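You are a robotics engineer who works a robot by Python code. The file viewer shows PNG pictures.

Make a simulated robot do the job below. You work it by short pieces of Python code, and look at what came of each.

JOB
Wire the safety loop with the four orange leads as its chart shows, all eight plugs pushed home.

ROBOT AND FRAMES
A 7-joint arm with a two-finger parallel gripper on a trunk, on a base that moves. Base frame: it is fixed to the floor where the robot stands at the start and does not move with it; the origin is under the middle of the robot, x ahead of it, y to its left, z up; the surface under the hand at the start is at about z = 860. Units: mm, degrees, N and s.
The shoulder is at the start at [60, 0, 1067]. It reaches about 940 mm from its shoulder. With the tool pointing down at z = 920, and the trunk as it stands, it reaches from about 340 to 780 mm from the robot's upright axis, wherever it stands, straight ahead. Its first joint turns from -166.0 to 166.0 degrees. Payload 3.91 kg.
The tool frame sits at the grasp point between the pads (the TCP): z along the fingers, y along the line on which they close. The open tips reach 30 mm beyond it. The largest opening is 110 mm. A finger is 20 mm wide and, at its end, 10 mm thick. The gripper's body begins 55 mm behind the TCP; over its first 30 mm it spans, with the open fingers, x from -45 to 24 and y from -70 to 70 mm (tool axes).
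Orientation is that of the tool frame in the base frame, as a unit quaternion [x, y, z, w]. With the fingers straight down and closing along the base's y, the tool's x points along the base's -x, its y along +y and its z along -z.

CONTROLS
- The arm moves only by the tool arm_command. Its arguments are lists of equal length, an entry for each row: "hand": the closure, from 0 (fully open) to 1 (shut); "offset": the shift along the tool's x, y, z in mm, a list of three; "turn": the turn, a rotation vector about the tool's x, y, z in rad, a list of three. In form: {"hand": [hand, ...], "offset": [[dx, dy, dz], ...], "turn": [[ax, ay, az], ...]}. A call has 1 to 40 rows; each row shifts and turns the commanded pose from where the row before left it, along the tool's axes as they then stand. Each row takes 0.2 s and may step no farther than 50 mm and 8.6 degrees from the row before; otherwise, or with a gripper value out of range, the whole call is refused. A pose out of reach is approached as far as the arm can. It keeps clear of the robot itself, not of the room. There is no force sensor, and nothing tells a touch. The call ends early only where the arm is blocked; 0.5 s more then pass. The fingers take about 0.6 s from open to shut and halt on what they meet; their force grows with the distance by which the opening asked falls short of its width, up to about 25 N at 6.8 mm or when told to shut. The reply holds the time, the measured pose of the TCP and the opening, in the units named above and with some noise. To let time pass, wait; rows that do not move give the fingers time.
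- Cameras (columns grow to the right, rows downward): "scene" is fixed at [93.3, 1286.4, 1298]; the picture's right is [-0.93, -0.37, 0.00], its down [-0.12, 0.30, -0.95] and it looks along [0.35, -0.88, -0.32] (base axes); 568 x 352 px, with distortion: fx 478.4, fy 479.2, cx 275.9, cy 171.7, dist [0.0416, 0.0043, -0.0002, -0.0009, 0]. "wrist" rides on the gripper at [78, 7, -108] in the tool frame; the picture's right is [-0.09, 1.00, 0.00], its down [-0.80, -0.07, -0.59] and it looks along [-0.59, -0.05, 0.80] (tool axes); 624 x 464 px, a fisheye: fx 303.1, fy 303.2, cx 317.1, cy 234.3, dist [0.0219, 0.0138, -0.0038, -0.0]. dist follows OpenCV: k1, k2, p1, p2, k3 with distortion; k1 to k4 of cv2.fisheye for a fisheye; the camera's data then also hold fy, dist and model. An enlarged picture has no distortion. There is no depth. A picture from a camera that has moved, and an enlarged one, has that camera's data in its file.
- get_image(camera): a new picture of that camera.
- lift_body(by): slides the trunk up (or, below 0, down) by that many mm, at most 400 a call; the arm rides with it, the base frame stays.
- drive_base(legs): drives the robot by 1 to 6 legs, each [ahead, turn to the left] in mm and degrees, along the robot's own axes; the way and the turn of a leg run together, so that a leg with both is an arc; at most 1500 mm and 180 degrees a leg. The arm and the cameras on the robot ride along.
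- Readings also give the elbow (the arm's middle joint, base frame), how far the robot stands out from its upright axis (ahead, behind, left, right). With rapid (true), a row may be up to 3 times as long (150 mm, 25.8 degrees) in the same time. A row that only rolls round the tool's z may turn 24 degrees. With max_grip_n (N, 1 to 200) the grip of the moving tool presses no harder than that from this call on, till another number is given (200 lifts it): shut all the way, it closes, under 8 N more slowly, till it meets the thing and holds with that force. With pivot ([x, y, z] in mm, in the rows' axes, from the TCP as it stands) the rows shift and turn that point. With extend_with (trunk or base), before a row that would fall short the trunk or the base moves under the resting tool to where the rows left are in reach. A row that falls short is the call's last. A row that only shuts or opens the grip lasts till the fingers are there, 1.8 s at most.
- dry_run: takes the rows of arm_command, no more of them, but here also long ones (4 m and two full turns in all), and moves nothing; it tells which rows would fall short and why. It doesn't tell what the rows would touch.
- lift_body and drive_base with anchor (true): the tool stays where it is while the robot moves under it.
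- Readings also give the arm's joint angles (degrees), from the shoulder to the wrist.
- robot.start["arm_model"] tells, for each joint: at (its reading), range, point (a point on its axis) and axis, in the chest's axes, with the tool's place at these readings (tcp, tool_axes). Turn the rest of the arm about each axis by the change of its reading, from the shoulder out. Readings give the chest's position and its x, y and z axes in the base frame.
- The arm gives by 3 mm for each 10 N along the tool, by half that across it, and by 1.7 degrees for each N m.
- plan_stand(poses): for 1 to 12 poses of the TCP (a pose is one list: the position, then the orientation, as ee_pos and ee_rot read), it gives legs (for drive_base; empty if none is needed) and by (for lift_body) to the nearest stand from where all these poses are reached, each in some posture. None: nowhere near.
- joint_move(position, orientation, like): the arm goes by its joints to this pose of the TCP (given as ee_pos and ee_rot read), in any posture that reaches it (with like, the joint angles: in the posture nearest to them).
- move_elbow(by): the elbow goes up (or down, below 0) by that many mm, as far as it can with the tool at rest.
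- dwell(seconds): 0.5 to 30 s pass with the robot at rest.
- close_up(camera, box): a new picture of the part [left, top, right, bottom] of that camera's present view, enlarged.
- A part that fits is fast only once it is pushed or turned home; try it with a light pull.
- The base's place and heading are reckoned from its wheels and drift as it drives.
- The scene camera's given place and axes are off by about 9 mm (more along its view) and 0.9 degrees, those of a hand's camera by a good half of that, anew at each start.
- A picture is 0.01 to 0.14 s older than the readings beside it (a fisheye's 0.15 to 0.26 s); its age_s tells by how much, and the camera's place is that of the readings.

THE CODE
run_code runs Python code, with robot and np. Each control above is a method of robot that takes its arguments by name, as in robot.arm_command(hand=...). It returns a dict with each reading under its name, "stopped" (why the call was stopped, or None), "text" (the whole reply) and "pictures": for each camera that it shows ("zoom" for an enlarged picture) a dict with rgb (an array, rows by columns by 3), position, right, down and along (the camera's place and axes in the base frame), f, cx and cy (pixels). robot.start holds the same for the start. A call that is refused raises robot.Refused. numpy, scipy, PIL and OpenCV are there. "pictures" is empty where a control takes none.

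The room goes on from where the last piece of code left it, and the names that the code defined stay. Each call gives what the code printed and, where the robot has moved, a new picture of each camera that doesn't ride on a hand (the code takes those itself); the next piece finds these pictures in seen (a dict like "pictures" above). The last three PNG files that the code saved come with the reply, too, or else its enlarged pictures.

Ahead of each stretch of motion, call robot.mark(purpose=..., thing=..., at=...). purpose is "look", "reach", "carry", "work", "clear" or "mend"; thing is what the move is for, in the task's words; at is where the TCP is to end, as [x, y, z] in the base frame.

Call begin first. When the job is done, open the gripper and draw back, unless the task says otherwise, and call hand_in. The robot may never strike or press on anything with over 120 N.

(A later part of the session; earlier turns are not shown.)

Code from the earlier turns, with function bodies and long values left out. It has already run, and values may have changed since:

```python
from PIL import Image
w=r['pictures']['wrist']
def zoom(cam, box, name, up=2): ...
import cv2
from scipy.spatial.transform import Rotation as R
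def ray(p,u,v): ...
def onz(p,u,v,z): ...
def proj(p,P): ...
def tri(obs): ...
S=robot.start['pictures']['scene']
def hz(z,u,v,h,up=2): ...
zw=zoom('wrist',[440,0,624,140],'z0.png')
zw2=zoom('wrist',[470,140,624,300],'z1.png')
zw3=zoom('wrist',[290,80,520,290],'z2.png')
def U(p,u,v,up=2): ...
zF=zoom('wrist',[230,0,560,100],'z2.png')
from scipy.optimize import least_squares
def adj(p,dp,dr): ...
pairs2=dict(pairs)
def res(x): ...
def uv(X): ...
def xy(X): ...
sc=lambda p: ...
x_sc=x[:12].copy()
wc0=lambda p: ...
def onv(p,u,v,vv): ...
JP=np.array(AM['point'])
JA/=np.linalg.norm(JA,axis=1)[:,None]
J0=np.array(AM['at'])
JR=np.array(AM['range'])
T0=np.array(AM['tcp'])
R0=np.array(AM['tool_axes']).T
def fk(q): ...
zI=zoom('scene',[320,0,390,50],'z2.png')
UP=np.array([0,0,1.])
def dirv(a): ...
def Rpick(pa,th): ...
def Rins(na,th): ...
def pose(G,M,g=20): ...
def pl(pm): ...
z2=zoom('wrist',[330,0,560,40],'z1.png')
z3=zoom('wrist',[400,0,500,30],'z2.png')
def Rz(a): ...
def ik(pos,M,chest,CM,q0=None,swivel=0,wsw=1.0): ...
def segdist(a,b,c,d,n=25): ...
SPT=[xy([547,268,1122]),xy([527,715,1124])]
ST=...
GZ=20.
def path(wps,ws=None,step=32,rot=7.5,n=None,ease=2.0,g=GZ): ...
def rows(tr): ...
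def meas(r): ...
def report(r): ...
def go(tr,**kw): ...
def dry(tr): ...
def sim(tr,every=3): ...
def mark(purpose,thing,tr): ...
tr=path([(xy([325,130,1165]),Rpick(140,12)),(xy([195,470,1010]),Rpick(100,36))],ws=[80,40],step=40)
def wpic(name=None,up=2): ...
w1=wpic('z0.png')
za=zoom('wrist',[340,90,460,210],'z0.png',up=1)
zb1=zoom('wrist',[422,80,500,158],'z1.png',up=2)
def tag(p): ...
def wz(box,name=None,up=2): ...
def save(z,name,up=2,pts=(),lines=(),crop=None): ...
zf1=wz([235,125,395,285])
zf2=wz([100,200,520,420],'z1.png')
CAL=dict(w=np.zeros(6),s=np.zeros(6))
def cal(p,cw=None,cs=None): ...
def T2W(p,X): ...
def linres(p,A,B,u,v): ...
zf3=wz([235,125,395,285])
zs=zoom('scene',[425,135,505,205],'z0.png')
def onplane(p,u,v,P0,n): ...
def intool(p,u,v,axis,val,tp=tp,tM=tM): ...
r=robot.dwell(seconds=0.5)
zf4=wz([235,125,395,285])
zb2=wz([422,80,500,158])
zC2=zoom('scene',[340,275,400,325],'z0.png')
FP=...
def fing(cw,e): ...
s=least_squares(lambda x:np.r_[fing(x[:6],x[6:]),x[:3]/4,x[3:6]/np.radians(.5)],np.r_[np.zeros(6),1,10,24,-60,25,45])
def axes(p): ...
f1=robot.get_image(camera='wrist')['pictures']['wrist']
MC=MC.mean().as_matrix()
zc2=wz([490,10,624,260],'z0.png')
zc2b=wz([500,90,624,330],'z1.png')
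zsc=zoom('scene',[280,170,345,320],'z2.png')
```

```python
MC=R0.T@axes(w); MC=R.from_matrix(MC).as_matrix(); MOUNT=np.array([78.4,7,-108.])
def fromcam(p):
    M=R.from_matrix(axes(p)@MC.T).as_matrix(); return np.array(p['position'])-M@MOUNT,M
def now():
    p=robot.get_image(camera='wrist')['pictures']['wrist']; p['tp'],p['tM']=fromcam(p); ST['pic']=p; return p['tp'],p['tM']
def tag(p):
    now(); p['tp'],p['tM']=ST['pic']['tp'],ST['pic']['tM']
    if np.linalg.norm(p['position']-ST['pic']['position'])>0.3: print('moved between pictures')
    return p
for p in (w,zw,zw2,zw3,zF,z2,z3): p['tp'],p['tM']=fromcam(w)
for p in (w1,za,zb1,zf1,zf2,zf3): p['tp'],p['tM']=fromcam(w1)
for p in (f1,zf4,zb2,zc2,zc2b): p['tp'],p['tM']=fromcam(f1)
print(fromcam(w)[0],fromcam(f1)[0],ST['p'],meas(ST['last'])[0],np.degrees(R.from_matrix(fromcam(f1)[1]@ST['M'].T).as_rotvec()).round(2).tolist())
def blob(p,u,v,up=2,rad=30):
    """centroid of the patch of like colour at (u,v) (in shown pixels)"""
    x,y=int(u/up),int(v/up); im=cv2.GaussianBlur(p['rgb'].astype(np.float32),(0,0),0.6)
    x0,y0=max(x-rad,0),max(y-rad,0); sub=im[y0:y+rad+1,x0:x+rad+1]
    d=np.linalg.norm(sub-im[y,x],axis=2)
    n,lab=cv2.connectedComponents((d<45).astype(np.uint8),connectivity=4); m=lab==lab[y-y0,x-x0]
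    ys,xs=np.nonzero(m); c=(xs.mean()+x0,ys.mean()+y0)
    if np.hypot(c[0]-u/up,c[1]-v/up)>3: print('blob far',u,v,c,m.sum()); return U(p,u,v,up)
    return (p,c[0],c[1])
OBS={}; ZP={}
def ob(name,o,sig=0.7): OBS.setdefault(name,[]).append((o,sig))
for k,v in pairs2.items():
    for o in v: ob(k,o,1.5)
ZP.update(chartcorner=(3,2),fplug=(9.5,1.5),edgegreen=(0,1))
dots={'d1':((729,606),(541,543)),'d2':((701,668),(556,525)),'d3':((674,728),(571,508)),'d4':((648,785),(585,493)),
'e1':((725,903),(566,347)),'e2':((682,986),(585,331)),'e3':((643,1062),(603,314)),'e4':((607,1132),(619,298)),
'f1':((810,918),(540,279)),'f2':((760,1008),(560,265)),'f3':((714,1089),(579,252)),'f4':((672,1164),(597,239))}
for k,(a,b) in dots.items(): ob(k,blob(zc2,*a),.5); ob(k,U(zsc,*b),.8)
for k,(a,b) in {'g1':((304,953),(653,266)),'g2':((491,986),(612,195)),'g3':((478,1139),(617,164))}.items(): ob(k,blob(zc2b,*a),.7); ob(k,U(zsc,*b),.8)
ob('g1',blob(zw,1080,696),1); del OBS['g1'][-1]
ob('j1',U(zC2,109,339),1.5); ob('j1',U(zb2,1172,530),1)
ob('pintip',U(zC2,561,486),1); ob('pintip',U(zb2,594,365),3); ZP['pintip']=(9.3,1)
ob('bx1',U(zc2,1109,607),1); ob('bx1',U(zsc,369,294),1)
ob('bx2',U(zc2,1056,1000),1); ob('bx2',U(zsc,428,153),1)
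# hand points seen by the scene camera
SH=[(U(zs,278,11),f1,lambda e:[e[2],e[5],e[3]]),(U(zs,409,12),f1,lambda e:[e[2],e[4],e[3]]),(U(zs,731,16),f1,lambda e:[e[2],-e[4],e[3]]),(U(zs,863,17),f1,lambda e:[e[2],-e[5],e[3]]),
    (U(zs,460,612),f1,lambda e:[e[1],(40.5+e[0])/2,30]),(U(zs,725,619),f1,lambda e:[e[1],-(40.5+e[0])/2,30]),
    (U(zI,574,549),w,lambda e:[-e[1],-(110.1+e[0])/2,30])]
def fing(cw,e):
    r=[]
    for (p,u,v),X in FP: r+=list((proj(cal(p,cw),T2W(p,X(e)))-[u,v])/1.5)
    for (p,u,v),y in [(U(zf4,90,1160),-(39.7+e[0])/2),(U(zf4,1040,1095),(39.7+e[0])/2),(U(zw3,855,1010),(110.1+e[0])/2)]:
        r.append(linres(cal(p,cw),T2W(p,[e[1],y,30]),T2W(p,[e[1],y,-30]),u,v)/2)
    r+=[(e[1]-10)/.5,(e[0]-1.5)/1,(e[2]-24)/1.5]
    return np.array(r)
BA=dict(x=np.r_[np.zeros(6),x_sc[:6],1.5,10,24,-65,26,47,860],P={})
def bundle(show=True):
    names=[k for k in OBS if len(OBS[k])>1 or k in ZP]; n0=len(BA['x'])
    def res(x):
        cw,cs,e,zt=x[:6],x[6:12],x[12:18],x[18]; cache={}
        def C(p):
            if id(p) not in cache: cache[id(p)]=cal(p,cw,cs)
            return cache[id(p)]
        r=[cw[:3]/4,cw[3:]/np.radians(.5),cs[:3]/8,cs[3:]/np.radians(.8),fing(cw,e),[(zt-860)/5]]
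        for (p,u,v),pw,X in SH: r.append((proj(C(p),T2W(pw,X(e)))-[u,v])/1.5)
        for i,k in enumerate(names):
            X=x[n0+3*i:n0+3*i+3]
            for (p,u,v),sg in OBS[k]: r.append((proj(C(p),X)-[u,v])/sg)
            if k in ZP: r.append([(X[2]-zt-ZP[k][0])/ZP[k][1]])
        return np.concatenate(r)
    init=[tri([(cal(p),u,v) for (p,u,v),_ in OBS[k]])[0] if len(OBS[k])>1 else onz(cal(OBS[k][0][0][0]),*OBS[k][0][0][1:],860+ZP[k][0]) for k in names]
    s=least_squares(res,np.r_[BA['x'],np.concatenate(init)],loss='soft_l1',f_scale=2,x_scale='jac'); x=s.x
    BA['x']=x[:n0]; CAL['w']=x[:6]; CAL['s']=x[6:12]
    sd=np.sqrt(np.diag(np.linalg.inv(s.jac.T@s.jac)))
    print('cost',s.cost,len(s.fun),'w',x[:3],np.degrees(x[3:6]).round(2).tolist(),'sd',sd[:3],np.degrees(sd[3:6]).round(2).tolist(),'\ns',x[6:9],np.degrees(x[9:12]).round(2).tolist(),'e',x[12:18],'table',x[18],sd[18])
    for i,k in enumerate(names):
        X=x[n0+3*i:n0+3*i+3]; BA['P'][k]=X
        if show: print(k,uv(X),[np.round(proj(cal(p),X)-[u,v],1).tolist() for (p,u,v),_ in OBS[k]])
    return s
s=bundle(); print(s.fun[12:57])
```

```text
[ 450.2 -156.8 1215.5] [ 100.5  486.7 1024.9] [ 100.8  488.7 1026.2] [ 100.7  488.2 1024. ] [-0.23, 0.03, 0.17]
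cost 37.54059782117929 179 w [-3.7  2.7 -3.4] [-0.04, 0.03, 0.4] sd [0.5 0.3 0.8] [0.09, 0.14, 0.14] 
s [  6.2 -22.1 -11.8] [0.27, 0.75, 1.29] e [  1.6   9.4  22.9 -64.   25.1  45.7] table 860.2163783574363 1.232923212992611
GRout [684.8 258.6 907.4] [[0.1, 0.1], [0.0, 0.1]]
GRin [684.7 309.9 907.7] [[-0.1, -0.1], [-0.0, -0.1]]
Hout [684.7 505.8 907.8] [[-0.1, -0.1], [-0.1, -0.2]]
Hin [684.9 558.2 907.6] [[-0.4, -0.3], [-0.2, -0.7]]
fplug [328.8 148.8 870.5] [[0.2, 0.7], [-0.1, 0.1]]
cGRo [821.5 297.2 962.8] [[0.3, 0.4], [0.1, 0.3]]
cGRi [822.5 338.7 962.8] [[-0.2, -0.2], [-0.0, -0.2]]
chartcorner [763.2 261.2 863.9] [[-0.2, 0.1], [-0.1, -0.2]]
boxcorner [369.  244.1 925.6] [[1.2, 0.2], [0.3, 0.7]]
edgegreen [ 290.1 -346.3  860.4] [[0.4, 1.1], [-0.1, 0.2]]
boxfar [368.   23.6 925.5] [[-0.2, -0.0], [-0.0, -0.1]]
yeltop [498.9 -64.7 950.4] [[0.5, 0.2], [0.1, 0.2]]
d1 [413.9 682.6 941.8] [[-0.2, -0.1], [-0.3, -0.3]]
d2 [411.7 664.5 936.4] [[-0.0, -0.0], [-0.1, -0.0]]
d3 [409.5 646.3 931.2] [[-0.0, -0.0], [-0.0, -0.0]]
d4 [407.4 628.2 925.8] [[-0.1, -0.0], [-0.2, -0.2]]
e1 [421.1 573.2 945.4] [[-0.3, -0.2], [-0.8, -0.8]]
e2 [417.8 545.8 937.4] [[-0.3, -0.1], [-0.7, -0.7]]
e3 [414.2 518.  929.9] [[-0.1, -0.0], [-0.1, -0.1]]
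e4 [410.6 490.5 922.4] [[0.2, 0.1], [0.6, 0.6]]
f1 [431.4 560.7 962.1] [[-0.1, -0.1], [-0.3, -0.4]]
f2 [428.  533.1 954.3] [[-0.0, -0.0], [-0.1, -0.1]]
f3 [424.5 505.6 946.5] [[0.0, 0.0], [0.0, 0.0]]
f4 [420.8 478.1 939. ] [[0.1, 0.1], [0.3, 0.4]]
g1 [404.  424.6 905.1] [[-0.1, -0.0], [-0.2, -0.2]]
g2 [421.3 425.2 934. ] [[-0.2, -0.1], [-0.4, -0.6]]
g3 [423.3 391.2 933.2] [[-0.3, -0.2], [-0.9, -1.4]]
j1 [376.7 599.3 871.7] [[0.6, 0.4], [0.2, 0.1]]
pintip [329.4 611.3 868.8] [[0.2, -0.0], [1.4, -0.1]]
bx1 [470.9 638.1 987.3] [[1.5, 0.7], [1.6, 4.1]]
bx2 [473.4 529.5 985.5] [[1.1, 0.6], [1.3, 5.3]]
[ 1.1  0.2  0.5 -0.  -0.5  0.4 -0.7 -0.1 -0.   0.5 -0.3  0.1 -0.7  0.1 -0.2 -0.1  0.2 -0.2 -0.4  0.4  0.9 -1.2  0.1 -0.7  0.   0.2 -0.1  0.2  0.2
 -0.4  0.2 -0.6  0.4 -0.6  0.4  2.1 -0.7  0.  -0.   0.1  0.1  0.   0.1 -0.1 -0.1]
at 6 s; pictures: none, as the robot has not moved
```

```python
c=cal(zb2)
for n,q,h in [('top front L',(520,560),879),('top front R',(692,572),879),('top rear L',(497,822),879),('top rear R',(660,825),879),('bot rear L',(424,872),861),('bot front L',(445,635),861),
              ('collar top front',(600,467),878.5),('collar top rear',(596,552),878.5),('pin top tip',(605,348),874),('pin L',(541,440),869.5),('pin R',(637,440),869.5),('colL',(484,530),869.5),('colR',(674,530),869.5),('relief end',(528,965),872),('cabL',(497,1000),869.5),('cabR',(555,1000),869.5)]:
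    print(n,uv(hz(c,*q,h)))
PG=dict(hw=9.5,hh=9.5,Lb=28.,rc=9.,Lc=9.,rp=4.6,Lp=15.)
def plugwire(C,a,t):
    s_=np.cross(t,a); g=PG; L=[]
    cs=[(g['hw'],g['hh']),(-g['hw'],g['hh']),(-g['hw'],-g['hh']),(g['hw'],-g['hh']),(g['hw'],g['hh'])]
    for x in (-g['Lb']/2,g['Lb']/2): L.append([C+a*x+s_*y+t*z for y,z in cs])
    for y,z in cs[:4]: L.append([C+a*x+s_*y+t*z for x in (-g['Lb']/2,g['Lb']/2)])
    an=np.linspace(0,2*np.pi,33)
    for x,r_ in ((g['Lb']/2+g['Lc'],g['rc']),(g['Lb']/2+g['Lc'],g['rp']),(g['Lb']/2+g['Lc']+g['Lp'],g['rp']*.75),(g['Lb']/2+g['Lc']+g['Lp']-1.2,g['rp'])):
        L.append([C+a*x+r_*(s_*np.cos(b)+t*np.sin(b)) for b in an])
    L.append([C-a*40,C-a*14])
    return L
def overlay(p,wires,name,up=2,crop=None,pts=()):
    c=cal(p); save(p,name,up,lines=[[proj(c,X) for X in L] for L in wires],crop=crop,pts=[proj(c,X) for X in pts])
C=xy([329.3,574,869.6]); 
overlay(zb2,plugwire(C,dirv(90),UP),'z0.png',crop=(300,280,850,1100)); overlay(zC2,plugwire(C,dirv(90),UP),'z1.png',up=3,crop=(600,200,1100,850))
```

```text
top front L [320.6 589.3 879. ]
top front R [334.6 589.3 879. ]
top rear L [321.1 567.6 879. ]
top rear R [334.2 568.4 879. ]
bot rear L [322.6 570.  861. ]
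bot front L [322.2 590.9 861. ]
collar top front [326.5 597.6 878.5]
collar top rear [326.9 590.6 878.5]
pin top tip [327.7 609.9 874. ]
pin L [325.1 604.2 869.5]
pin R [333.1 604.7 869.5]
colL [321.2 596.2 869.5]
colR [337.  597.4 869.5]
relief end [327.8 558.6 872. ]
cabL [326.6 556.3 869.5]
cabR [331.4 556.7 869.5]
at 6 s; pictures: z0.png, z1.png
```

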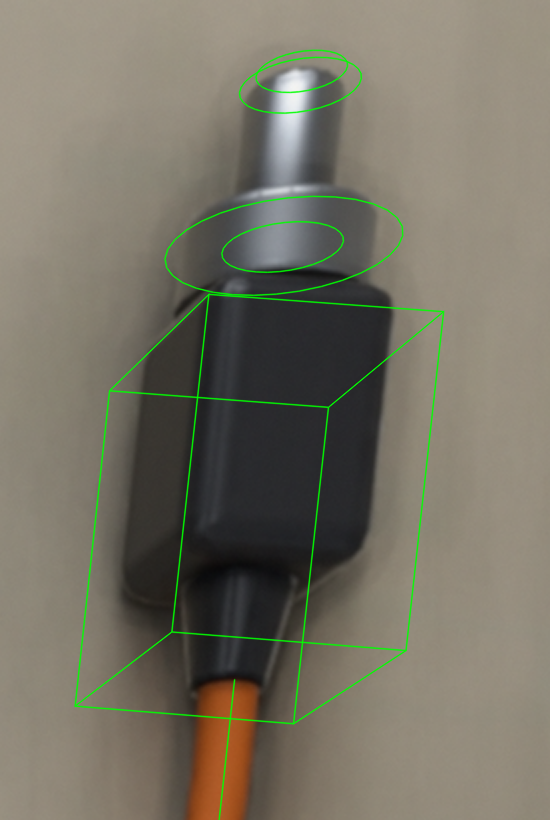

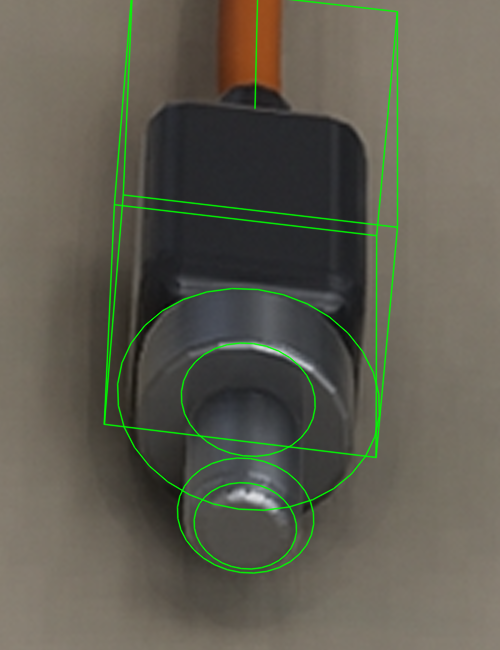

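```python
PG.update(hw=8,hh=8,Lb=24,rc=7.6,Lc=8,rp=4,Lp=12)
def side(*names,out='z0.png'):
    ims=[Image.open(n) for n in names]; H=max(i.height for i in ims)
    o=Image.new('RGB',(sum(i.width for i in ims),H)); x=0
    for i in ims: o.paste(i,(x,0)); x+=i.width
    o.save(out)
C=xy([329.4,579.7,868.2]); 
overlay(zb2,plugwire(C,dirv(90),UP),'/tmp/a.png',crop=(300,280,850,1100)); overlay(zC2,plugwire(C,dirv(90),UP),'/tmp/b.png',up=3,crop=(600,200,1100,850))
side('/tmp/a.png','/tmp/b.png')
```

```text
at 6 s; pictures: a.png, b.png, z0.png
```

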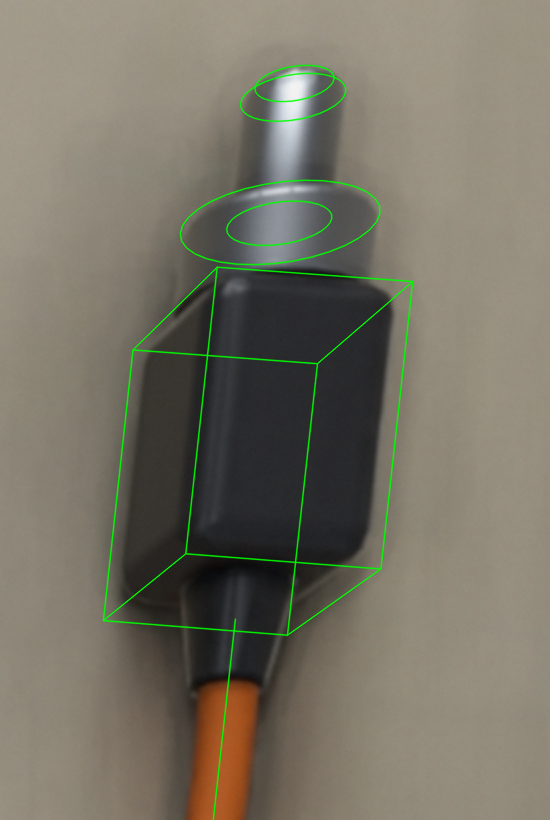

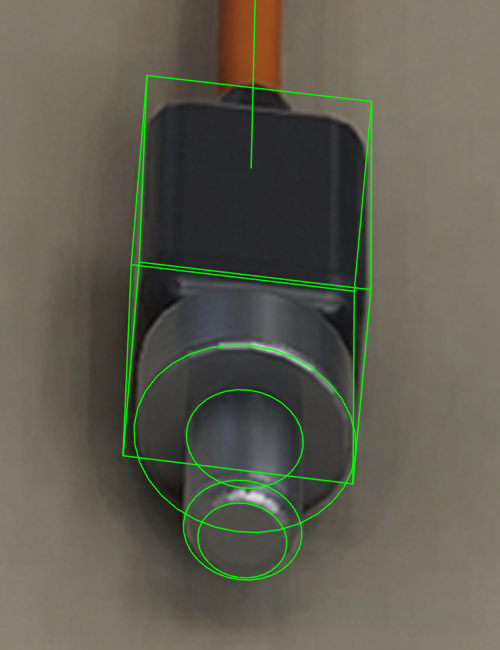

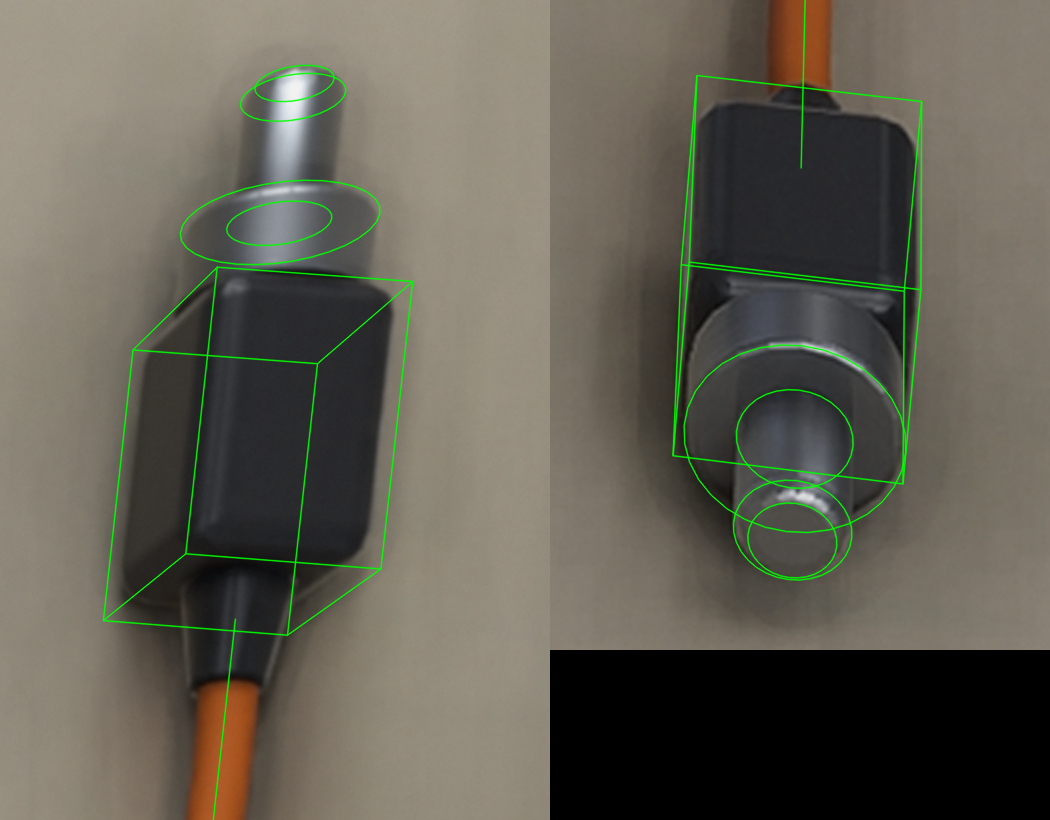

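```python
def fkj(q):
    M=np.eye(3); t=np.zeros(3); pts=[]; ax=[]
    for i in range(7):
        pts.append(M@JP[i]+t); ax.append(M@JA[i])
        Ri=R.from_rotvec(JA[i]*np.radians(q[i]-J0[i])).as_matrix()
        t=M@(JP[i]-Ri@JP[i])+t; M=M@Ri
    T=M@T0+t; pts=np.array(pts); ax=np.array(ax)
    return T,M@R0,pts,np.r_[np.cross(ax,T-pts).T,200*ax.T]
def track(q,p,M,ch,CM,it=8):
    q=np.array(q,float); pc=CM.T@(p-ch); Mc=CM.T@M
    for _ in range(it):
        T,Mq,pts,J=fkj(q); e=np.r_[pc-T,200*R.from_matrix(Mc@Mq.T).as_rotvec()]
        dq=np.degrees(J.T@np.linalg.solve(J@J.T+25*np.eye(6),e)); dq*=min(1,3/max(abs(dq).max(),1e-9)); q=np.clip(q+dq,JR[:,0],JR[:,1])
    return q,np.linalg.norm(e),pts@CM.T+ch
def swiv(pts):
    W=pts[5]-pts[1]; n=np.cross(W,UP); n/=np.linalg.norm(n); up=np.cross(n,W); up/=np.linalg.norm(up); e=pts[3]-pts[1]; return np.degrees(np.arctan2(e@n,e@up))
def sim(tr,every=4,q=None,ch=None,CM=None):
    r=ST['last']; ch=np.array(r['chest position']) if ch is None else ch; CM=Rz(r['robot x, y, heading'][2]) if CM is None else CM; q=r['joint angles'] if q is None else q
    for i,(p,M,w_) in enumerate(tr):
        q,e,pts=track(q,p,M,ch,CM,14)
        if i%every==0 or i==len(tr)-1: print(i,'G',uv(p+GZ*M[:,2]).round(0),'q',q.round(0),'e %.1f'%e,'d %.0f sw %.0f'%(np.linalg.norm(pts[5]-pts[1]),swiv(pts)),'wr',uv(pts[5]).round(0),'cam',uv(p+M@[78,7,-108]).round(0),'fore %.0f hand %.0f'%(segdist(pts[4],pts[5],*SPT),segdist(pts[5],p,*SPT)))
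    return q
sim(tr,10,q=robot.start['joint angles'])
def sync():
    ST['p'],ST['M']=now()
def still(tr,n=1): return tr+[tr[-1]]*n
sync()
TH=50
def graspG(C,pa,back=1.0): return np.array(C)-back*dirv(pa)+UP*7.4
CF=xy([329.4,579.7,868.2]); Gf=graspG(CF,90)
tr2=still(path([(xy([300,540,945]),Rpick(93,46)),(Gf+xy([0,-10,24]),Rpick(89,TH))],ws=[34,34],step=30))
sim(tr2,2); dry(tr2)
```

```text
0 G [ 409. -232. 1195.] q [ 18.   4.  -2.  96.   0.  80. -20.] e 0.0 d 543 sw -0 wr [ 410. -233. 1420.] cam [ 335. -208. 1323.] fore 591 hand 527
10 G [ 324.  135. 1164.] q [ -1. -11.  28. 116.  15.  81.  53.] e 0.0 d 451 sw -7 wr [ 360.  104. 1384.] cam [ 291.  172. 1306.] fore 362 hand 266
20 G [ 200.  460. 1017.] q [-34.  17.  48. 125.  27.  15. 120.] e 0.0 d 405 sw 13 wr [ 224.  333. 1200.] cam [ 208.  452. 1166.] fore 329 hand 326
21 G [ 195.  470. 1010.] q [-37.  19.  47. 125.  26.  13. 122.] e 0.0 d 406 sw 14 wr [ 218.  340. 1192.] cam [ 204.  459. 1159.] fore 333 hand 331
0 G [ 202.  473. 1006.] q [-37.  20.  46. 124.  27.  12. 120.] e 0.0 d 409 sw 15 wr [ 225.  341. 1187.] cam [ 212.  461. 1156.] fore 325 hand 323
2 G [245. 499. 988.] q [-34.  28.  47. 120.  27.   7. 117.] e 0.0 d 431 sw 21 wr [ 263.  355. 1160.] cam [ 255.  477. 1136.] fore 282 hand 282
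4 G [284. 527. 960.] q [-33.  38.  48. 116.  25.   1. 114.] e 0.0 d 454 sw 27 wr [ 296.  371. 1121.] cam [ 294.  494. 1106.] fore 246 hand 246
6 G [315. 554. 925.] q [-32.  48.  49. 111.  22.  -6. 111.] e 0.0 d 477 sw 34 wr [ 319.  387. 1076.] cam [ 323.  511. 1069.] fore 216 hand 228
8 G [329. 569. 900.] q [-32.  55.  50. 108.  20. -11. 111.] e 0.0 d 489 sw 39 wr [ 326.  396. 1044.] cam [ 336.  521. 1042.] fore 197 hand 229
9 G [329. 569. 900.] q [-32.  55.  50. 108.  20. -11. 111.] e 0.0 d 489 sw 39 wr [ 326.  396. 1044.] cam [ 336.  521. 1042.] fore 197 hand 229
10 rows: every row is in reach
at 6 s; pictures: scene
```

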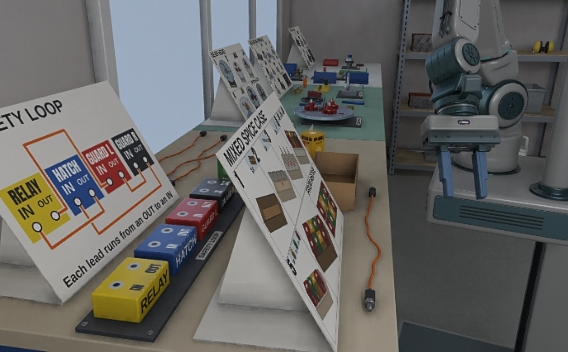

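```python
def boxat(X,half=40):
    now(); q=proj(cal(ST['pic']),X); 
    return [max(q[0]-half,0),max(q[1]-half,0),min(q[0]+half,624),min(q[1]+half,464)]
def sbox(X,half=25):
    q=proj(cal(S),X); return [float(max(q[0]-half*1.6,0)),float(max(q[1]-half,0)),float(min(q[0]+half*1.6,568)),float(min(q[1]+half,352))]
def sz(box): return robot.close_up(camera='scene',box=box)['pictures']['zoom']
def where():
    p,M=now(); print('cam-G',uv(p+GZ*M[:,2]).round(2).tolist(),'err',uv(p-ST['p']).round(2).tolist(),'rot err',np.degrees(uv(R.from_matrix(M@ST['M'].T).as_rotvec())).round(2).tolist()); return p,M
robot.mark(purpose='reach',thing='front orange lead, first plug',at=[float(a) for a in pose(Gf,Rpick(89,TH))[0]])
r=go(tr2); where()
zb3=wz(boxat(CF+8*dirv(90),55)); overlay(zb3,plugwire(CF,dirv(90),UP),'z0.png')
zc3=wz([400,40,624,300],'z1.png')
zs3=sz(sbox(CF+UP*35,45)); save(zs3,'z2.png')
```

```text
t 8.0 stop None G(uv) [327.4 568.9 901.4] err(uv) [-2.   0.2  1.8] rot err [-0.11, -0.03, -0.15] w 35.2 q [-32.2, 53.5, 49.3, 108.8, 17.8, -10.4, 113.8] chest [  -0.1    0.  1066.1] elbow [ 348.7  127.9 1273.1]
cam-G [325.67, 568.97, 901.51] err [-3.77, 0.26, 1.89] rot err [0.06, -0.1, -0.07]
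at 8 s; pictures: scene, z0.png, z1.png, z2.png
```

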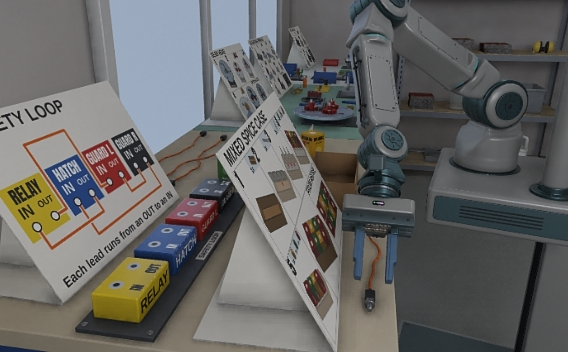

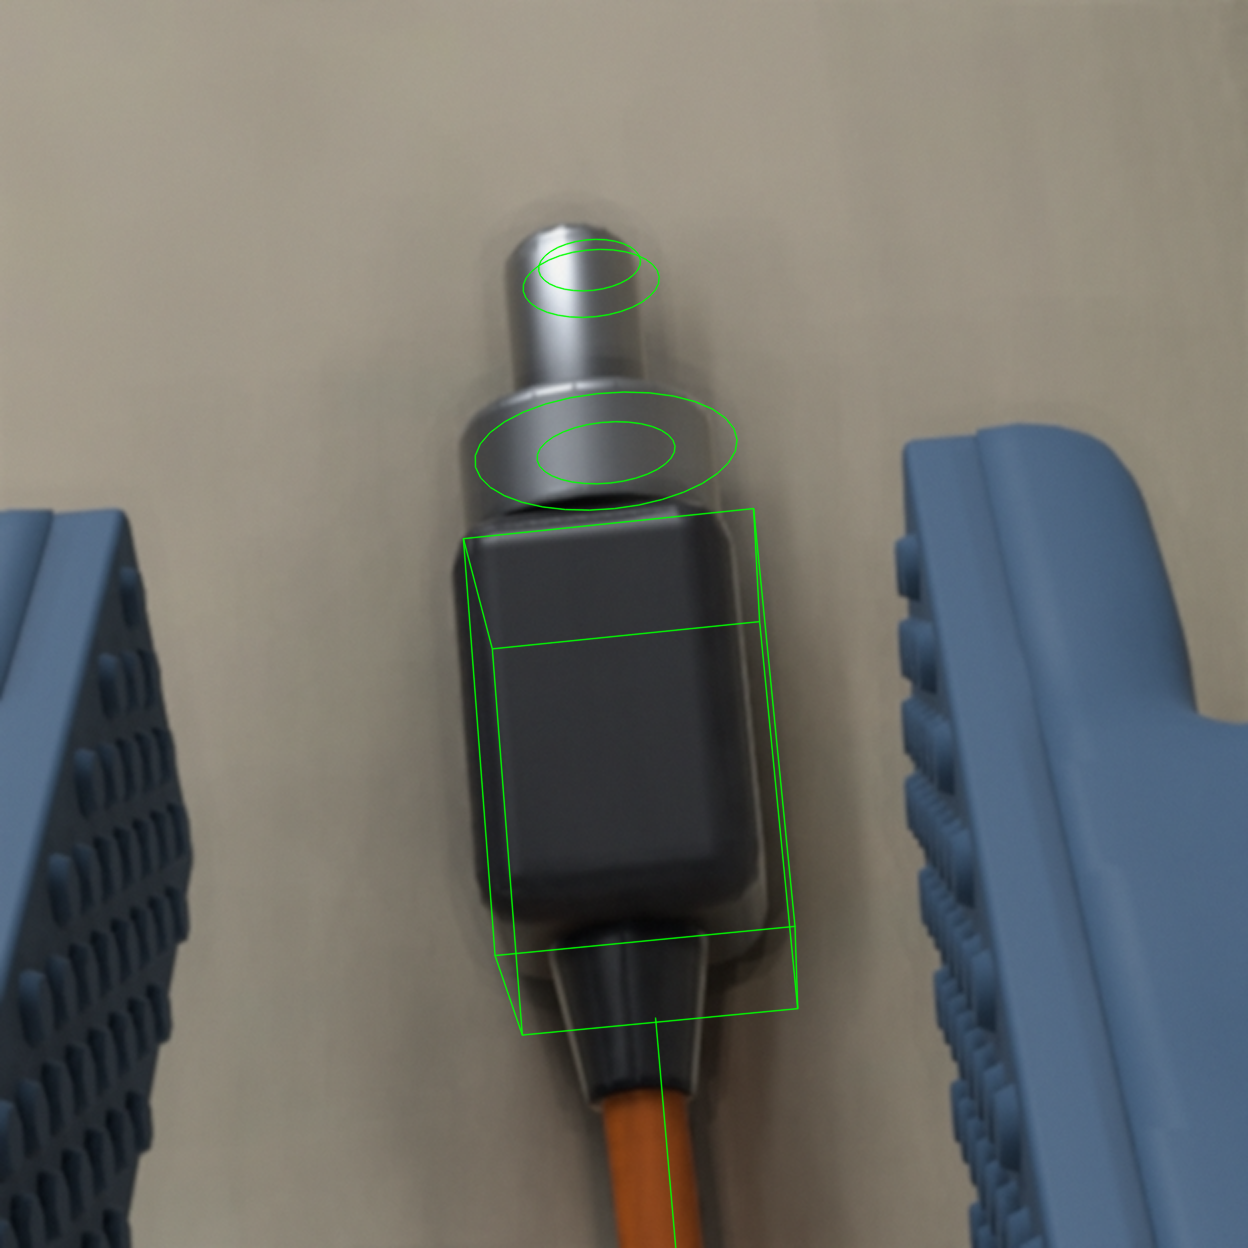

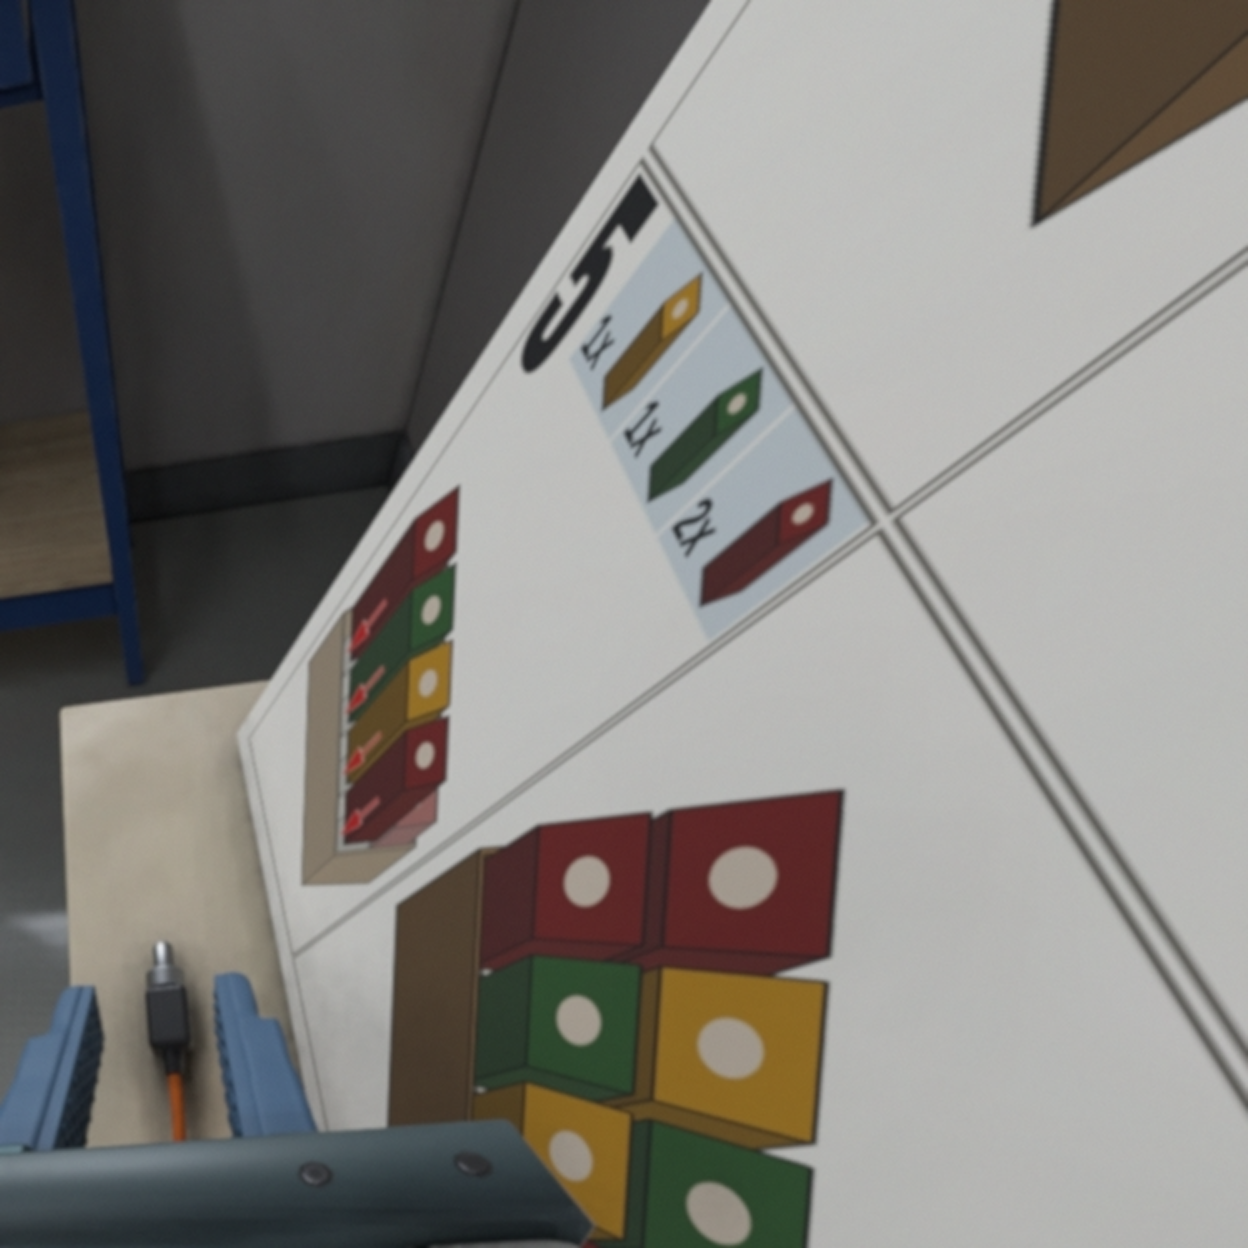

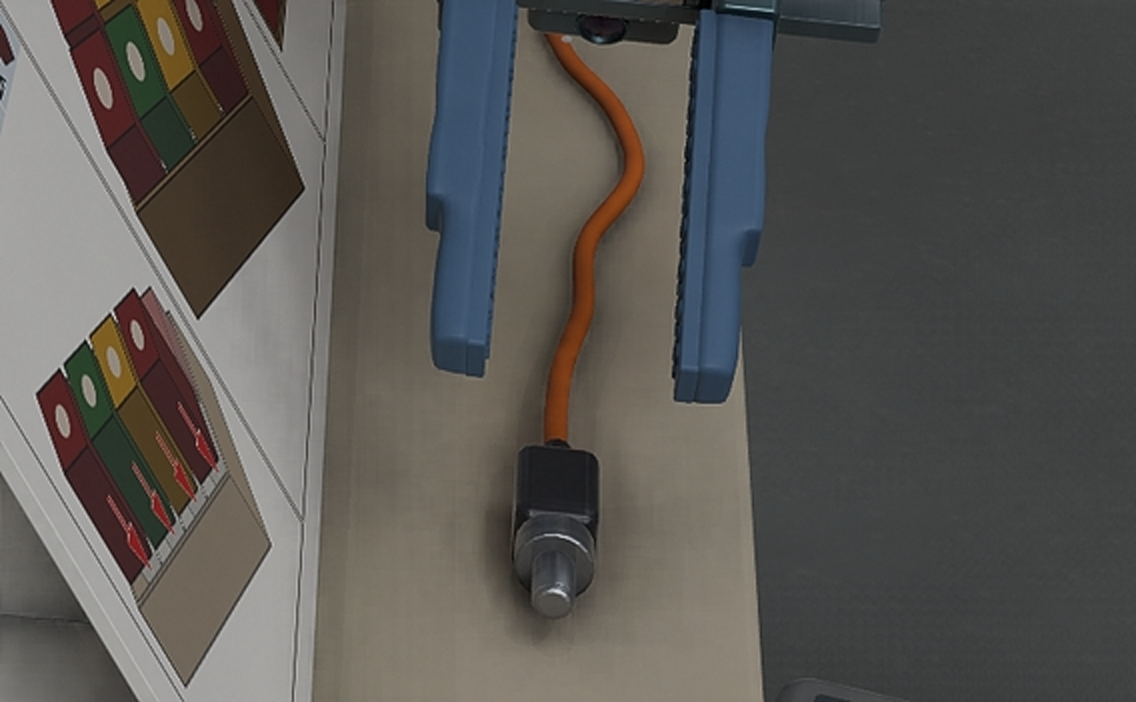

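```python
for k,q in {'d1':(434,535),'d2':(431,610),'d3':(428,683),'d4':(425,755),'e1':(587,881),'e2':(579,1020),'e3':(571,1156),'f1':(743,877),'f2':(730,1048),'f3':(718,1213)}.items(): ob(k,blob(zc3,*q),.5)
ob('bx1',U(zc3,1033,225),1); ob('j1',U(zc3,295,956),1); ob('pintip',U(zb3,571,250),4)
ob('tcorner',U(zc3,61,709),1); ob('tcorner',U(zc2,318,640),1); ZP['tcorner']=(-.5,1)
for k,(a,b) in {'s1':((680,307),(958,531)),'s2':((737,403),(950,625)),'s3':((803,513),(941,717))}.items(): ob(k,U(zc3,*a),.6); ob(k,U(zc2,*b),.6)
ob('shelfleg',U(zc3,136,684),1); ob('shelfleg',U(zc2,212,494),1)
s=bundle(); print(s.fun[12:57])
```

```text
cost 125.88654734898967 226 w [-4.6  3.4 -4.1] [0.38, 0.45, 0.31] sd [0.4 0.2 0.5] [0.03, 0.1, 0.08] 
s [  8.1 -26.5 -16.6] [0.03, 1.1, 1.26] e [  1.5   9.4  22.1 -64.2  25.2  45.8] table 860.9660103849528 0.9125087263444301
GRout [680.8 255.8 903.9] [[0.8, 0.7], [0.2, 0.8]]
GRin [680.7 307.  903.9] [[0.7, 0.6], [0.2, 0.7]]
Hout [681.2 502.2 903.6] [[0.5, 0.5], [0.2, 1.1]]
Hin [681.4 554.3 903.3] [[0.4, 0.3], [0.2, 0.7]]
fplug [325.7 145.7 870.7] [[1.0, 0.2], [0.2, 0.6]]
cGRo [817.6 294.7 957.9] [[0.8, 1.2], [0.2, 1.1]]
cGRi [818.5 336.1 957.8] [[0.5, 0.7], [0.1, 0.7]]
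chartcorner [758.5 257.8 861. ] [[0.9, -0.3], [0.5, 1.0]]
boxcorner [366.  241.2 924.6] [[2.2, 0.3], [0.4, 1.2]]
edgegreen [ 287.2 -349.   861.2] [[0.6, 1.3], [-0.1, 0.3]]
boxfar [365.2  21.5 925.2] [[0.2, 0.0], [0.0, 0.1]]
yeltop [496.3 -66.4 949.3] [[0.7, 0.3], [0.1, 0.3]]
d1 [411.4 683.6 942.4] [[-0.5, -0.1], [-0.2, -0.2], [0.2, -0.1]]
d2 [409.3 665.5 937.2] [[-0.2, -0.1], [0.1, -0.1], [0.2, -0.0]]
d3 [407.1 647.3 931.9] [[-0.2, -0.1], [0.1, -0.0], [0.2, -0.0]]
d4 [405.  629.2 926.6] [[-0.2, -0.2], [-0.1, -0.2], [0.1, 0.1]]
e1 [418.9 574.3 945.8] [[-0.4, -0.3], [-1.1, -1.2], [-0.0, 0.1]]
e2 [415.6 547.  937.9] [[-0.3, -0.4], [-0.9, -0.9], [-0.0, 0.1]]
e3 [412.  519.8 930.4] [[0.1, -0.8], [-0.6, -0.0], [-0.1, 0.4]]
e4 [408.4 491.9 923. ] [[0.2, 0.1], [0.4, 0.4]]
f1 [429.2 561.9 962.2] [[-0.7, -0.3], [-0.5, -0.6], [0.2, 0.0]]
f2 [425.8 534.6 954.5] [[-0.4, -0.6], [-0.3, -0.2], [0.2, 0.2]]
f3 [422.3 507.5 946.8] [[-0.2, -0.9], [-0.3, 0.3], [0.1, 0.3]]
f4 [418.5 479.6 939.4] [[0.0, 0.0], [0.1, 0.1]]
g1 [401.6 426.6 906.1] [[-0.1, -0.1], [-0.3, -0.3]]
g2 [419.  427.  934.6] [[-0.2, -0.1], [-0.6, -0.7]]
g3 [420.8 393.4 933.8] [[-0.4, -0.2], [-1.0, -1.5]]
j1 [374.2 600.3 873. ] [[1.3, 1.1], [0.8, 0.1], [-1.6, 0.9]]
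pintip [327.6 611.9 870.4] [[0.2, 0.2], [4.4, 0.9], [-2.7, 0.8]]
bx1 [467.1 643.3 992.1] [[14.8, -16.4], [2.2, -0.7], [-0.1, 3.8]]
bx2 [470.9 530.6 985.6] [[1.0, 0.6], [1.3, 4.3]]
tcorner [289.  744.5 860.7] [[0.4, -0.1], [-0.4, 0.0]]
s1 [435.2 666.8 981. ] [[0.4, -0.0], [-0.7, -0.3]]
s2 [436.7 640.1 980.6] [[0.5, 0.0], [-1.0, -0.4]]
s3 [438.2 613.7 980.1] [[0.3, 0.1], [-0.6, -0.4]]
shelfleg [ 277.  1826.4   39.2] [[-0.1, 0.3], [0.1, -0.2]]
[ 3.  -0.4  2.  -0.5  0.7  0.8  0.   0.6  0.7  1.3 -0.5 -0.8 -1.4 -0.4 -1.3  0.4 -0.8  0.8 -2.4 -0.9  0.7 -1.2  0.  -1.2  0.2 -0.4 -0.9 -0.1 -0.4
  0.1  0.4  0.1  0.9 -1.2  1.1  2.   0.7 -0.9 -0.6  0.6  0.5  0.1  0.5  0.5  0.4]
at 8 s; pictures: none, as the robot has not moved
```

```python
OBS['bx1'][1]=(U(zsc,449,253),1); OBS['bx2'][1]=(U(zsc,492,128),1)
VP={}
def vkey(p): return tuple(np.round(p['position'],0))
def cal(p,cw=None,cs=None,vp=None):
    if 'tM' in p:
        c=CAL['w'] if cw is None else cw; q=adj(p,p['tM']@c[:3],p['tM']@c[3:])
        if vp is not None:
            Mv=R.from_rotvec(vp[3:]).as_matrix(); q=adj(q,vp[:3]+(Mv-np.eye(3))@(q['position']-p['tp']),vp[3:])
        return q
    c=CAL['s'] if cs is None else cs; return adj(p,c[:3],c[3:])
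def bundle(show=True,sp=1.0,sr=0.1):
    names=[k for k in OBS if len(OBS[k])>1 or k in ZP]; n0=len(BA['x'])
    vs=[]
    def vi(p):
        for i,X in enumerate(vs):
            if np.linalg.norm(X-p['position'])<0.5: return i
        vs.append(np.array(p['position'])); return len(vs)-1
    idx={id(p):vi(p) for k in names for (p,u,v),_ in OBS[k] if 'tM' in p}
    for _,pw,_ in SH: idx[id(pw)]=vi(pw)
    n1=n0+6*len(vs)
    def res(x):
        cw,cs,e,zt=x[:6],x[6:12],x[12:18],x[18]; cache={}; V=x[n0:n1].reshape(-1,6)
        def C(p):
            if id(p) not in cache: cache[id(p)]=cal(p,cw,cs,V[idx[id(p)]] if 'tM' in p else None)
            return cache[id(p)]
        r=[cw[:3]/4,cw[3:]/np.radians(.5),cs[:3]/8,cs[3:]/np.radians(.8),fing(cw,e),[(zt-860)/5],(V[:,:3]/sp).ravel(),(V[:,3:]/np.radians(sr)).ravel()]
        for (p,u,v),pw,X in SH:
            vp=V[idx[id(pw)]]; r.append((proj(C(p),pw['tp']+vp[:3]+R.from_rotvec(vp[3:]).apply(pw['tM']@X(e)))-[u,v])/1.5)
        for i,k in enumerate(names):
            X=x[n1+3*i:n1+3*i+3]
            for (p,u,v),sg in OBS[k]: r.append((proj(C(p),X)-[u,v])/sg)
            if k in ZP: r.append([(X[2]-zt-ZP[k][0])/ZP[k][1]])
        return np.concatenate(r)
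    init=[tri([(cal(p),u,v) for (p,u,v),_ in OBS[k]])[0] if len(OBS[k])>1 else onz(cal(OBS[k][0][0][0]),*OBS[k][0][0][1:],860+ZP[k][0]) for k in names]
    s=least_squares(res,np.r_[BA['x'],np.zeros(n1-n0),np.concatenate(init)],loss='soft_l1',f_scale=2,x_scale='jac',max_nfev=25); x=s.x
    BA['x']=x[:n0]; CAL['w']=x[:6]; CAL['s']=x[6:12]
    sd=np.sqrt(np.diag(np.linalg.inv(s.jac.T@s.jac)))
    print('cost',s.cost,len(s.fun),'w',x[:3],np.degrees(x[3:6]).round(2).tolist(),'sd',sd[:3],np.degrees(sd[3:6]).round(2).tolist(),'\ns',x[6:9],np.degrees(x[9:12]).round(2).tolist(),'e',x[12:18],'table',x[18],sd[18])
    V=x[n0:n1].reshape(-1,6)
    for X,v_ in zip(vs,V): print('view',uv(X),uv(v_[:3]),np.degrees(uv(v_[3:])).round(2).tolist())
    for i,k in enumerate(names):
        X=x[n1+3*i:n1+3*i+3]; BA['P'][k]=X
        if show is True or (show and k in show): print(k,uv(X),[np.round(proj(cal(p,vp=V[idx[id(p)]] if 'tM' in p else None),X)-[u,v],1).tolist() for (p,u,v),_ in OBS[k]])
    return s
ZP['pintip']=(8,.5); ZP['fplug']=(9,2)
s=bundle(['GRout','Hin','pintip','bx1','bx2','j1','tcorner','f3'],sp=.01,sr=.001)
s=bundle(['GRout','Hin','pintip','bx1','bx2','j1','tcorner','f3'])
```

```text
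cost 57.07755579915688 244 w [-4.5  3.5 -4.3] [0.41, 0.47, 0.37] sd [0.4 0.2 0.4] [0.03, 0.1, 0.08] 
s [  9.1 -23.6 -15.1] [0.06, 1.2, 1.21] e [  1.6   9.4  22.3 -64.5  25.2  45.8] table 861.517469622071 0.6823304917314164
view [ 334.  -221.6 1323.5] [0. 0. 0.] [0.0, -0.0, -0.0]
view [ 203.5  458.2 1158.3] [-0.  0. -0.] [0.0, 0.0, 0.0]
view [ 331.5  521.  1043.8] [ 0. -0.  0.] [0.0, 0.0, -0.0]
GRout [681.7 256.2 903.1] [[0.9, 0.8], [0.2, 0.9]]
Hin [682.7 555.  902.5] [[0.5, 0.4], [0.2, 1.0]]
f3 [422.9 507.3 946.2] [[-0.1, -0.6], [-0.2, 0.2], [0.1, 0.2]]
j1 [374.6 600.6 872.2] [[1.4, 1.2], [0.8, 0.1], [-1.3, 0.9]]
pintip [327.8 612.3 869.6] [[0.4, 0.3], [4.1, 0.9], [-0.3, 1.0]]
bx1 [449.6 626.8 999.3] [[-1.1, -0.9], [-0.7, -1.2], [0.2, 0.2]]
bx2 [452.4 525.4 997.4] [[-0.2, -0.1], [-0.2, -0.3]]
tcorner [289.  744.1 861.2] [[0.3, -0.0], [-0.4, -0.0]]
cost 20.949592333965196 244 w [-3.1  2.8 -3.6] [-0.04, -0.13, 0.41] sd [0.5 0.3 0.8] [0.09, 0.15, 0.13] 
s [  3.2 -18.5  -8.9] [0.39, 0.67, 1.39] e [  1.8   9.5  23.3 -64.3  25.2  45.8] table 860.0641438052976 1.04782752727427
view [ 334.  -221.6 1323.5] [ 0.4 -0.1 -0.1] [-0.02, -0.01, 0.01]
view [ 203.5  458.2 1158.3] [-1.1  1.  -0. ] [0.04, -0.01, -0.01]
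view [ 331.5  521.  1043.8] [ 0.5 -0.6  0.3] [0.01, 0.01, -0.04]
GRout [686.4 259.2 907.2] [[0.1, 0.1], [0.0, 0.1]]
Hin [686.6 559.2 907.3] [[-0.3, -0.3], [-0.1, -0.6]]
f3 [424.3 506.5 946.2] [[0.0, 0.2], [0.3, 0.2], [0.0, -0.1]]
j1 [376.4 600.5 870.9] [[0.6, 0.6], [0.4, 0.1], [-1.0, 0.6]]
pintip [328.8 612.4 868. ] [[0.0, -0.0], [1.0, 0.1], [-1.1, -0.1]]
bx1 [450.6 626.6 999.5] [[-0.6, -0.1], [-0.2, 0.1], [0.2, -0.1]]
bx2 [453.4 525.4 998.1] [[0.2, 0.1], [0.3, 0.5]]
tcorner [291.  743.4 859.6] [[0.1, -0.0], [-0.1, 0.0]]
at 8 s; pictures: none, as the robot has not moved
```

```python
from scipy.spatial import ConvexHull
from scipy.ndimage import map_coordinates
PG.update(rb=2.5,rtip=1.3)
def projs(c,X):
    d=np.asarray(X)-c['position']; z=d@c['along']; return np.c_[c['cx']+c['f']*(d@c['right'])/z,c['cy']+c['f']*(d@c['down'])/z]
_sph=np.array([[np.cos(a)*np.cos(b),np.sin(a)*np.cos(b),np.sin(b)] for a in np.linspace(0,np.pi/2,6) for b in np.linspace(0,np.pi/2,6)])
def plugparts():
    g=PG; an=np.linspace(0,2*np.pi,64,endpoint=False); ring=lambda x,r:np.c_[np.full(64,x),r*np.cos(an),r*np.sin(an)]
    h=np.array([g['Lb']/2,g['hw'],g['hh']])-g['rb']
    body=np.concatenate([(h+g['rb']*_sph)*[a,b,c] for a in(1,-1) for b in(1,-1) for c in(1,-1)])
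    x1=g['Lb']/2+g['Lc']; x2=x1+g['Lp']; t=g['rtip']
    return dict(body=body,collar=np.r_[ring(g['Lb']/2+.5,g['rc']),ring(x1-.4,g['rc']),ring(x1,g['rc']-.4)],pin=np.r_[ring(x1,g['rp']),ring(x2-t,g['rp']),ring(x2-.3*t,g['rp']-.3*t),ring(x2,g['rp']-t)],relief=np.r_[ring(-g['Lb']/2,4.6),ring(-g['Lb']/2-10,3.2)])
def silhouette(c,C,A,use=('body','collar','pin'),step=5):
    """A: columns axis, side, top. returns local 3D points and 2D normals on the outline"""
    parts=plugparts(); H={}
    for k,X in parts.items():
        q=projs(c,C+X@A.T); h=ConvexHull(q); H[k]=(X[h.vertices],q[h.vertices],h.equations)
    PX=[];NN=[];KK=[]
    for k in use:
        X,q,_=H[k]; q2=np.roll(q,-1,0); X2=np.roll(X,-1,0); L=np.linalg.norm(q2-q,axis=1); cum=np.r_[0,np.cumsum(L)]
        for s_ in np.arange(0,cum[-1],step):
            i=np.searchsorted(cum,s_,'right')-1; t=(s_-cum[i])/L[i]; pt=q[i]+t*(q2[i]-q[i]); d=(q2[i]-q[i])/L[i]
            if any((H[j][2]@np.r_[pt,1]).max()<3 for j in H if j!=k): continue
            PX.append(X[i]+t*(X2[i]-X[i])); NN.append([d[1],-d[0]]); KK.append(k)
    return np.array(PX),np.array(NN),np.array(KK)
def edges(p,q,N,rad):
    im=cv2.GaussianBlur(p['rgb'].astype(np.float32),(0,0),1.0); ts=np.arange(-rad,rad+.01,.25)
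    xs=q[:,None,0]+ts*N[:,None,0]; ys=q[:,None,1]+ts*N[:,None,1]
    v=np.stack([map_coordinates(im[...,k],[ys,xs],order=1,mode='nearest') for k in range(3)],-1)
    g=np.linalg.norm(np.gradient(cv2.GaussianBlur(v,(7,1),1.5),axis=1),axis=2)*4*np.exp(-.5*(ts/rad)**2)
    j=g.argmax(1); return q+ts[j][:,None]*N, g.max(1)
def fitplug(p,make,x0,prior=None,use=('body','collar','pin'),rads=(14,8,4,3),mask=None):
    c=cal(p); x=np.array(x0,float)
    for rad in rads:
        C,A=make(x); X,N,K=silhouette(c,C,A,use)
        if mask is not None: m=mask(X); X,N,K=X[m],N[m],K[m]
        E,g=edges(p,projs(c,C+X@A.T),N,rad); wt=np.clip(g/6,0,1)
        def f(x):
            C,A=make(x); r=wt*((projs(c,C+X@A.T)-E)*N).sum(1)
            return np.r_[r,(x-x0)/prior] if prior is not None else r
        s=least_squares(f,x,loss='cauchy',f_scale=max(rad/5,.7)); x=s.x
    C,A=make(x); return x,dict(q=projs(c,C+X@A.T),E=E,rms=float(np.median(np.abs(s.fun))))
def lying(x):
    a=dirv(x[3]); return xy(x[:3]),np.c_[a,np.cross(UP,a),UP]
def showfit(p,info,name,up=2,pad=60):
    q=info['q']; lo=np.maximum(q.min(0)-pad,0)*up; hi=(q.max(0)+pad)*up
    im=cv2.resize(p['rgb'],None,fx=up,fy=up,interpolation=cv2.INTER_CUBIC)
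    for a in q: cv2.circle(im,tuple(int(((b+.5)*up-.5)*16) for b in a),20,(0,255,0),-1,cv2.LINE_AA,4)
    Image.fromarray(im[int(lo[1]):int(hi[1]),int(lo[0]):int(hi[0])]).save(name)
x,info=fitplug(zb3,lying,[328.5,580.3,868.1,90],prior=np.array([9,9,.01,30])); print(x.round(2).tolist(),info['rms']); showfit(zb3,info,'z0.png')
x2,info=fitplug(zb3,lying,x); print(x2.round(2).tolist(),info['rms'])
x3,info=fitplug(zb2,lying,[329.4,579.7,868.1,90]); print(x3.round(2).tolist(),info['rms']); showfit(zb2,info,'z1.png')
```

```text
[328.31, 580.61, 868.1, 89.9] 0.7305241897679295
[327.98, 584.17, 861.71, 89.96] 0.3750397383830686
[334.44, 585.3, 856.57, 89.65] 0.31089090808315095
at 8 s; pictures: z0.png, z1.png
```

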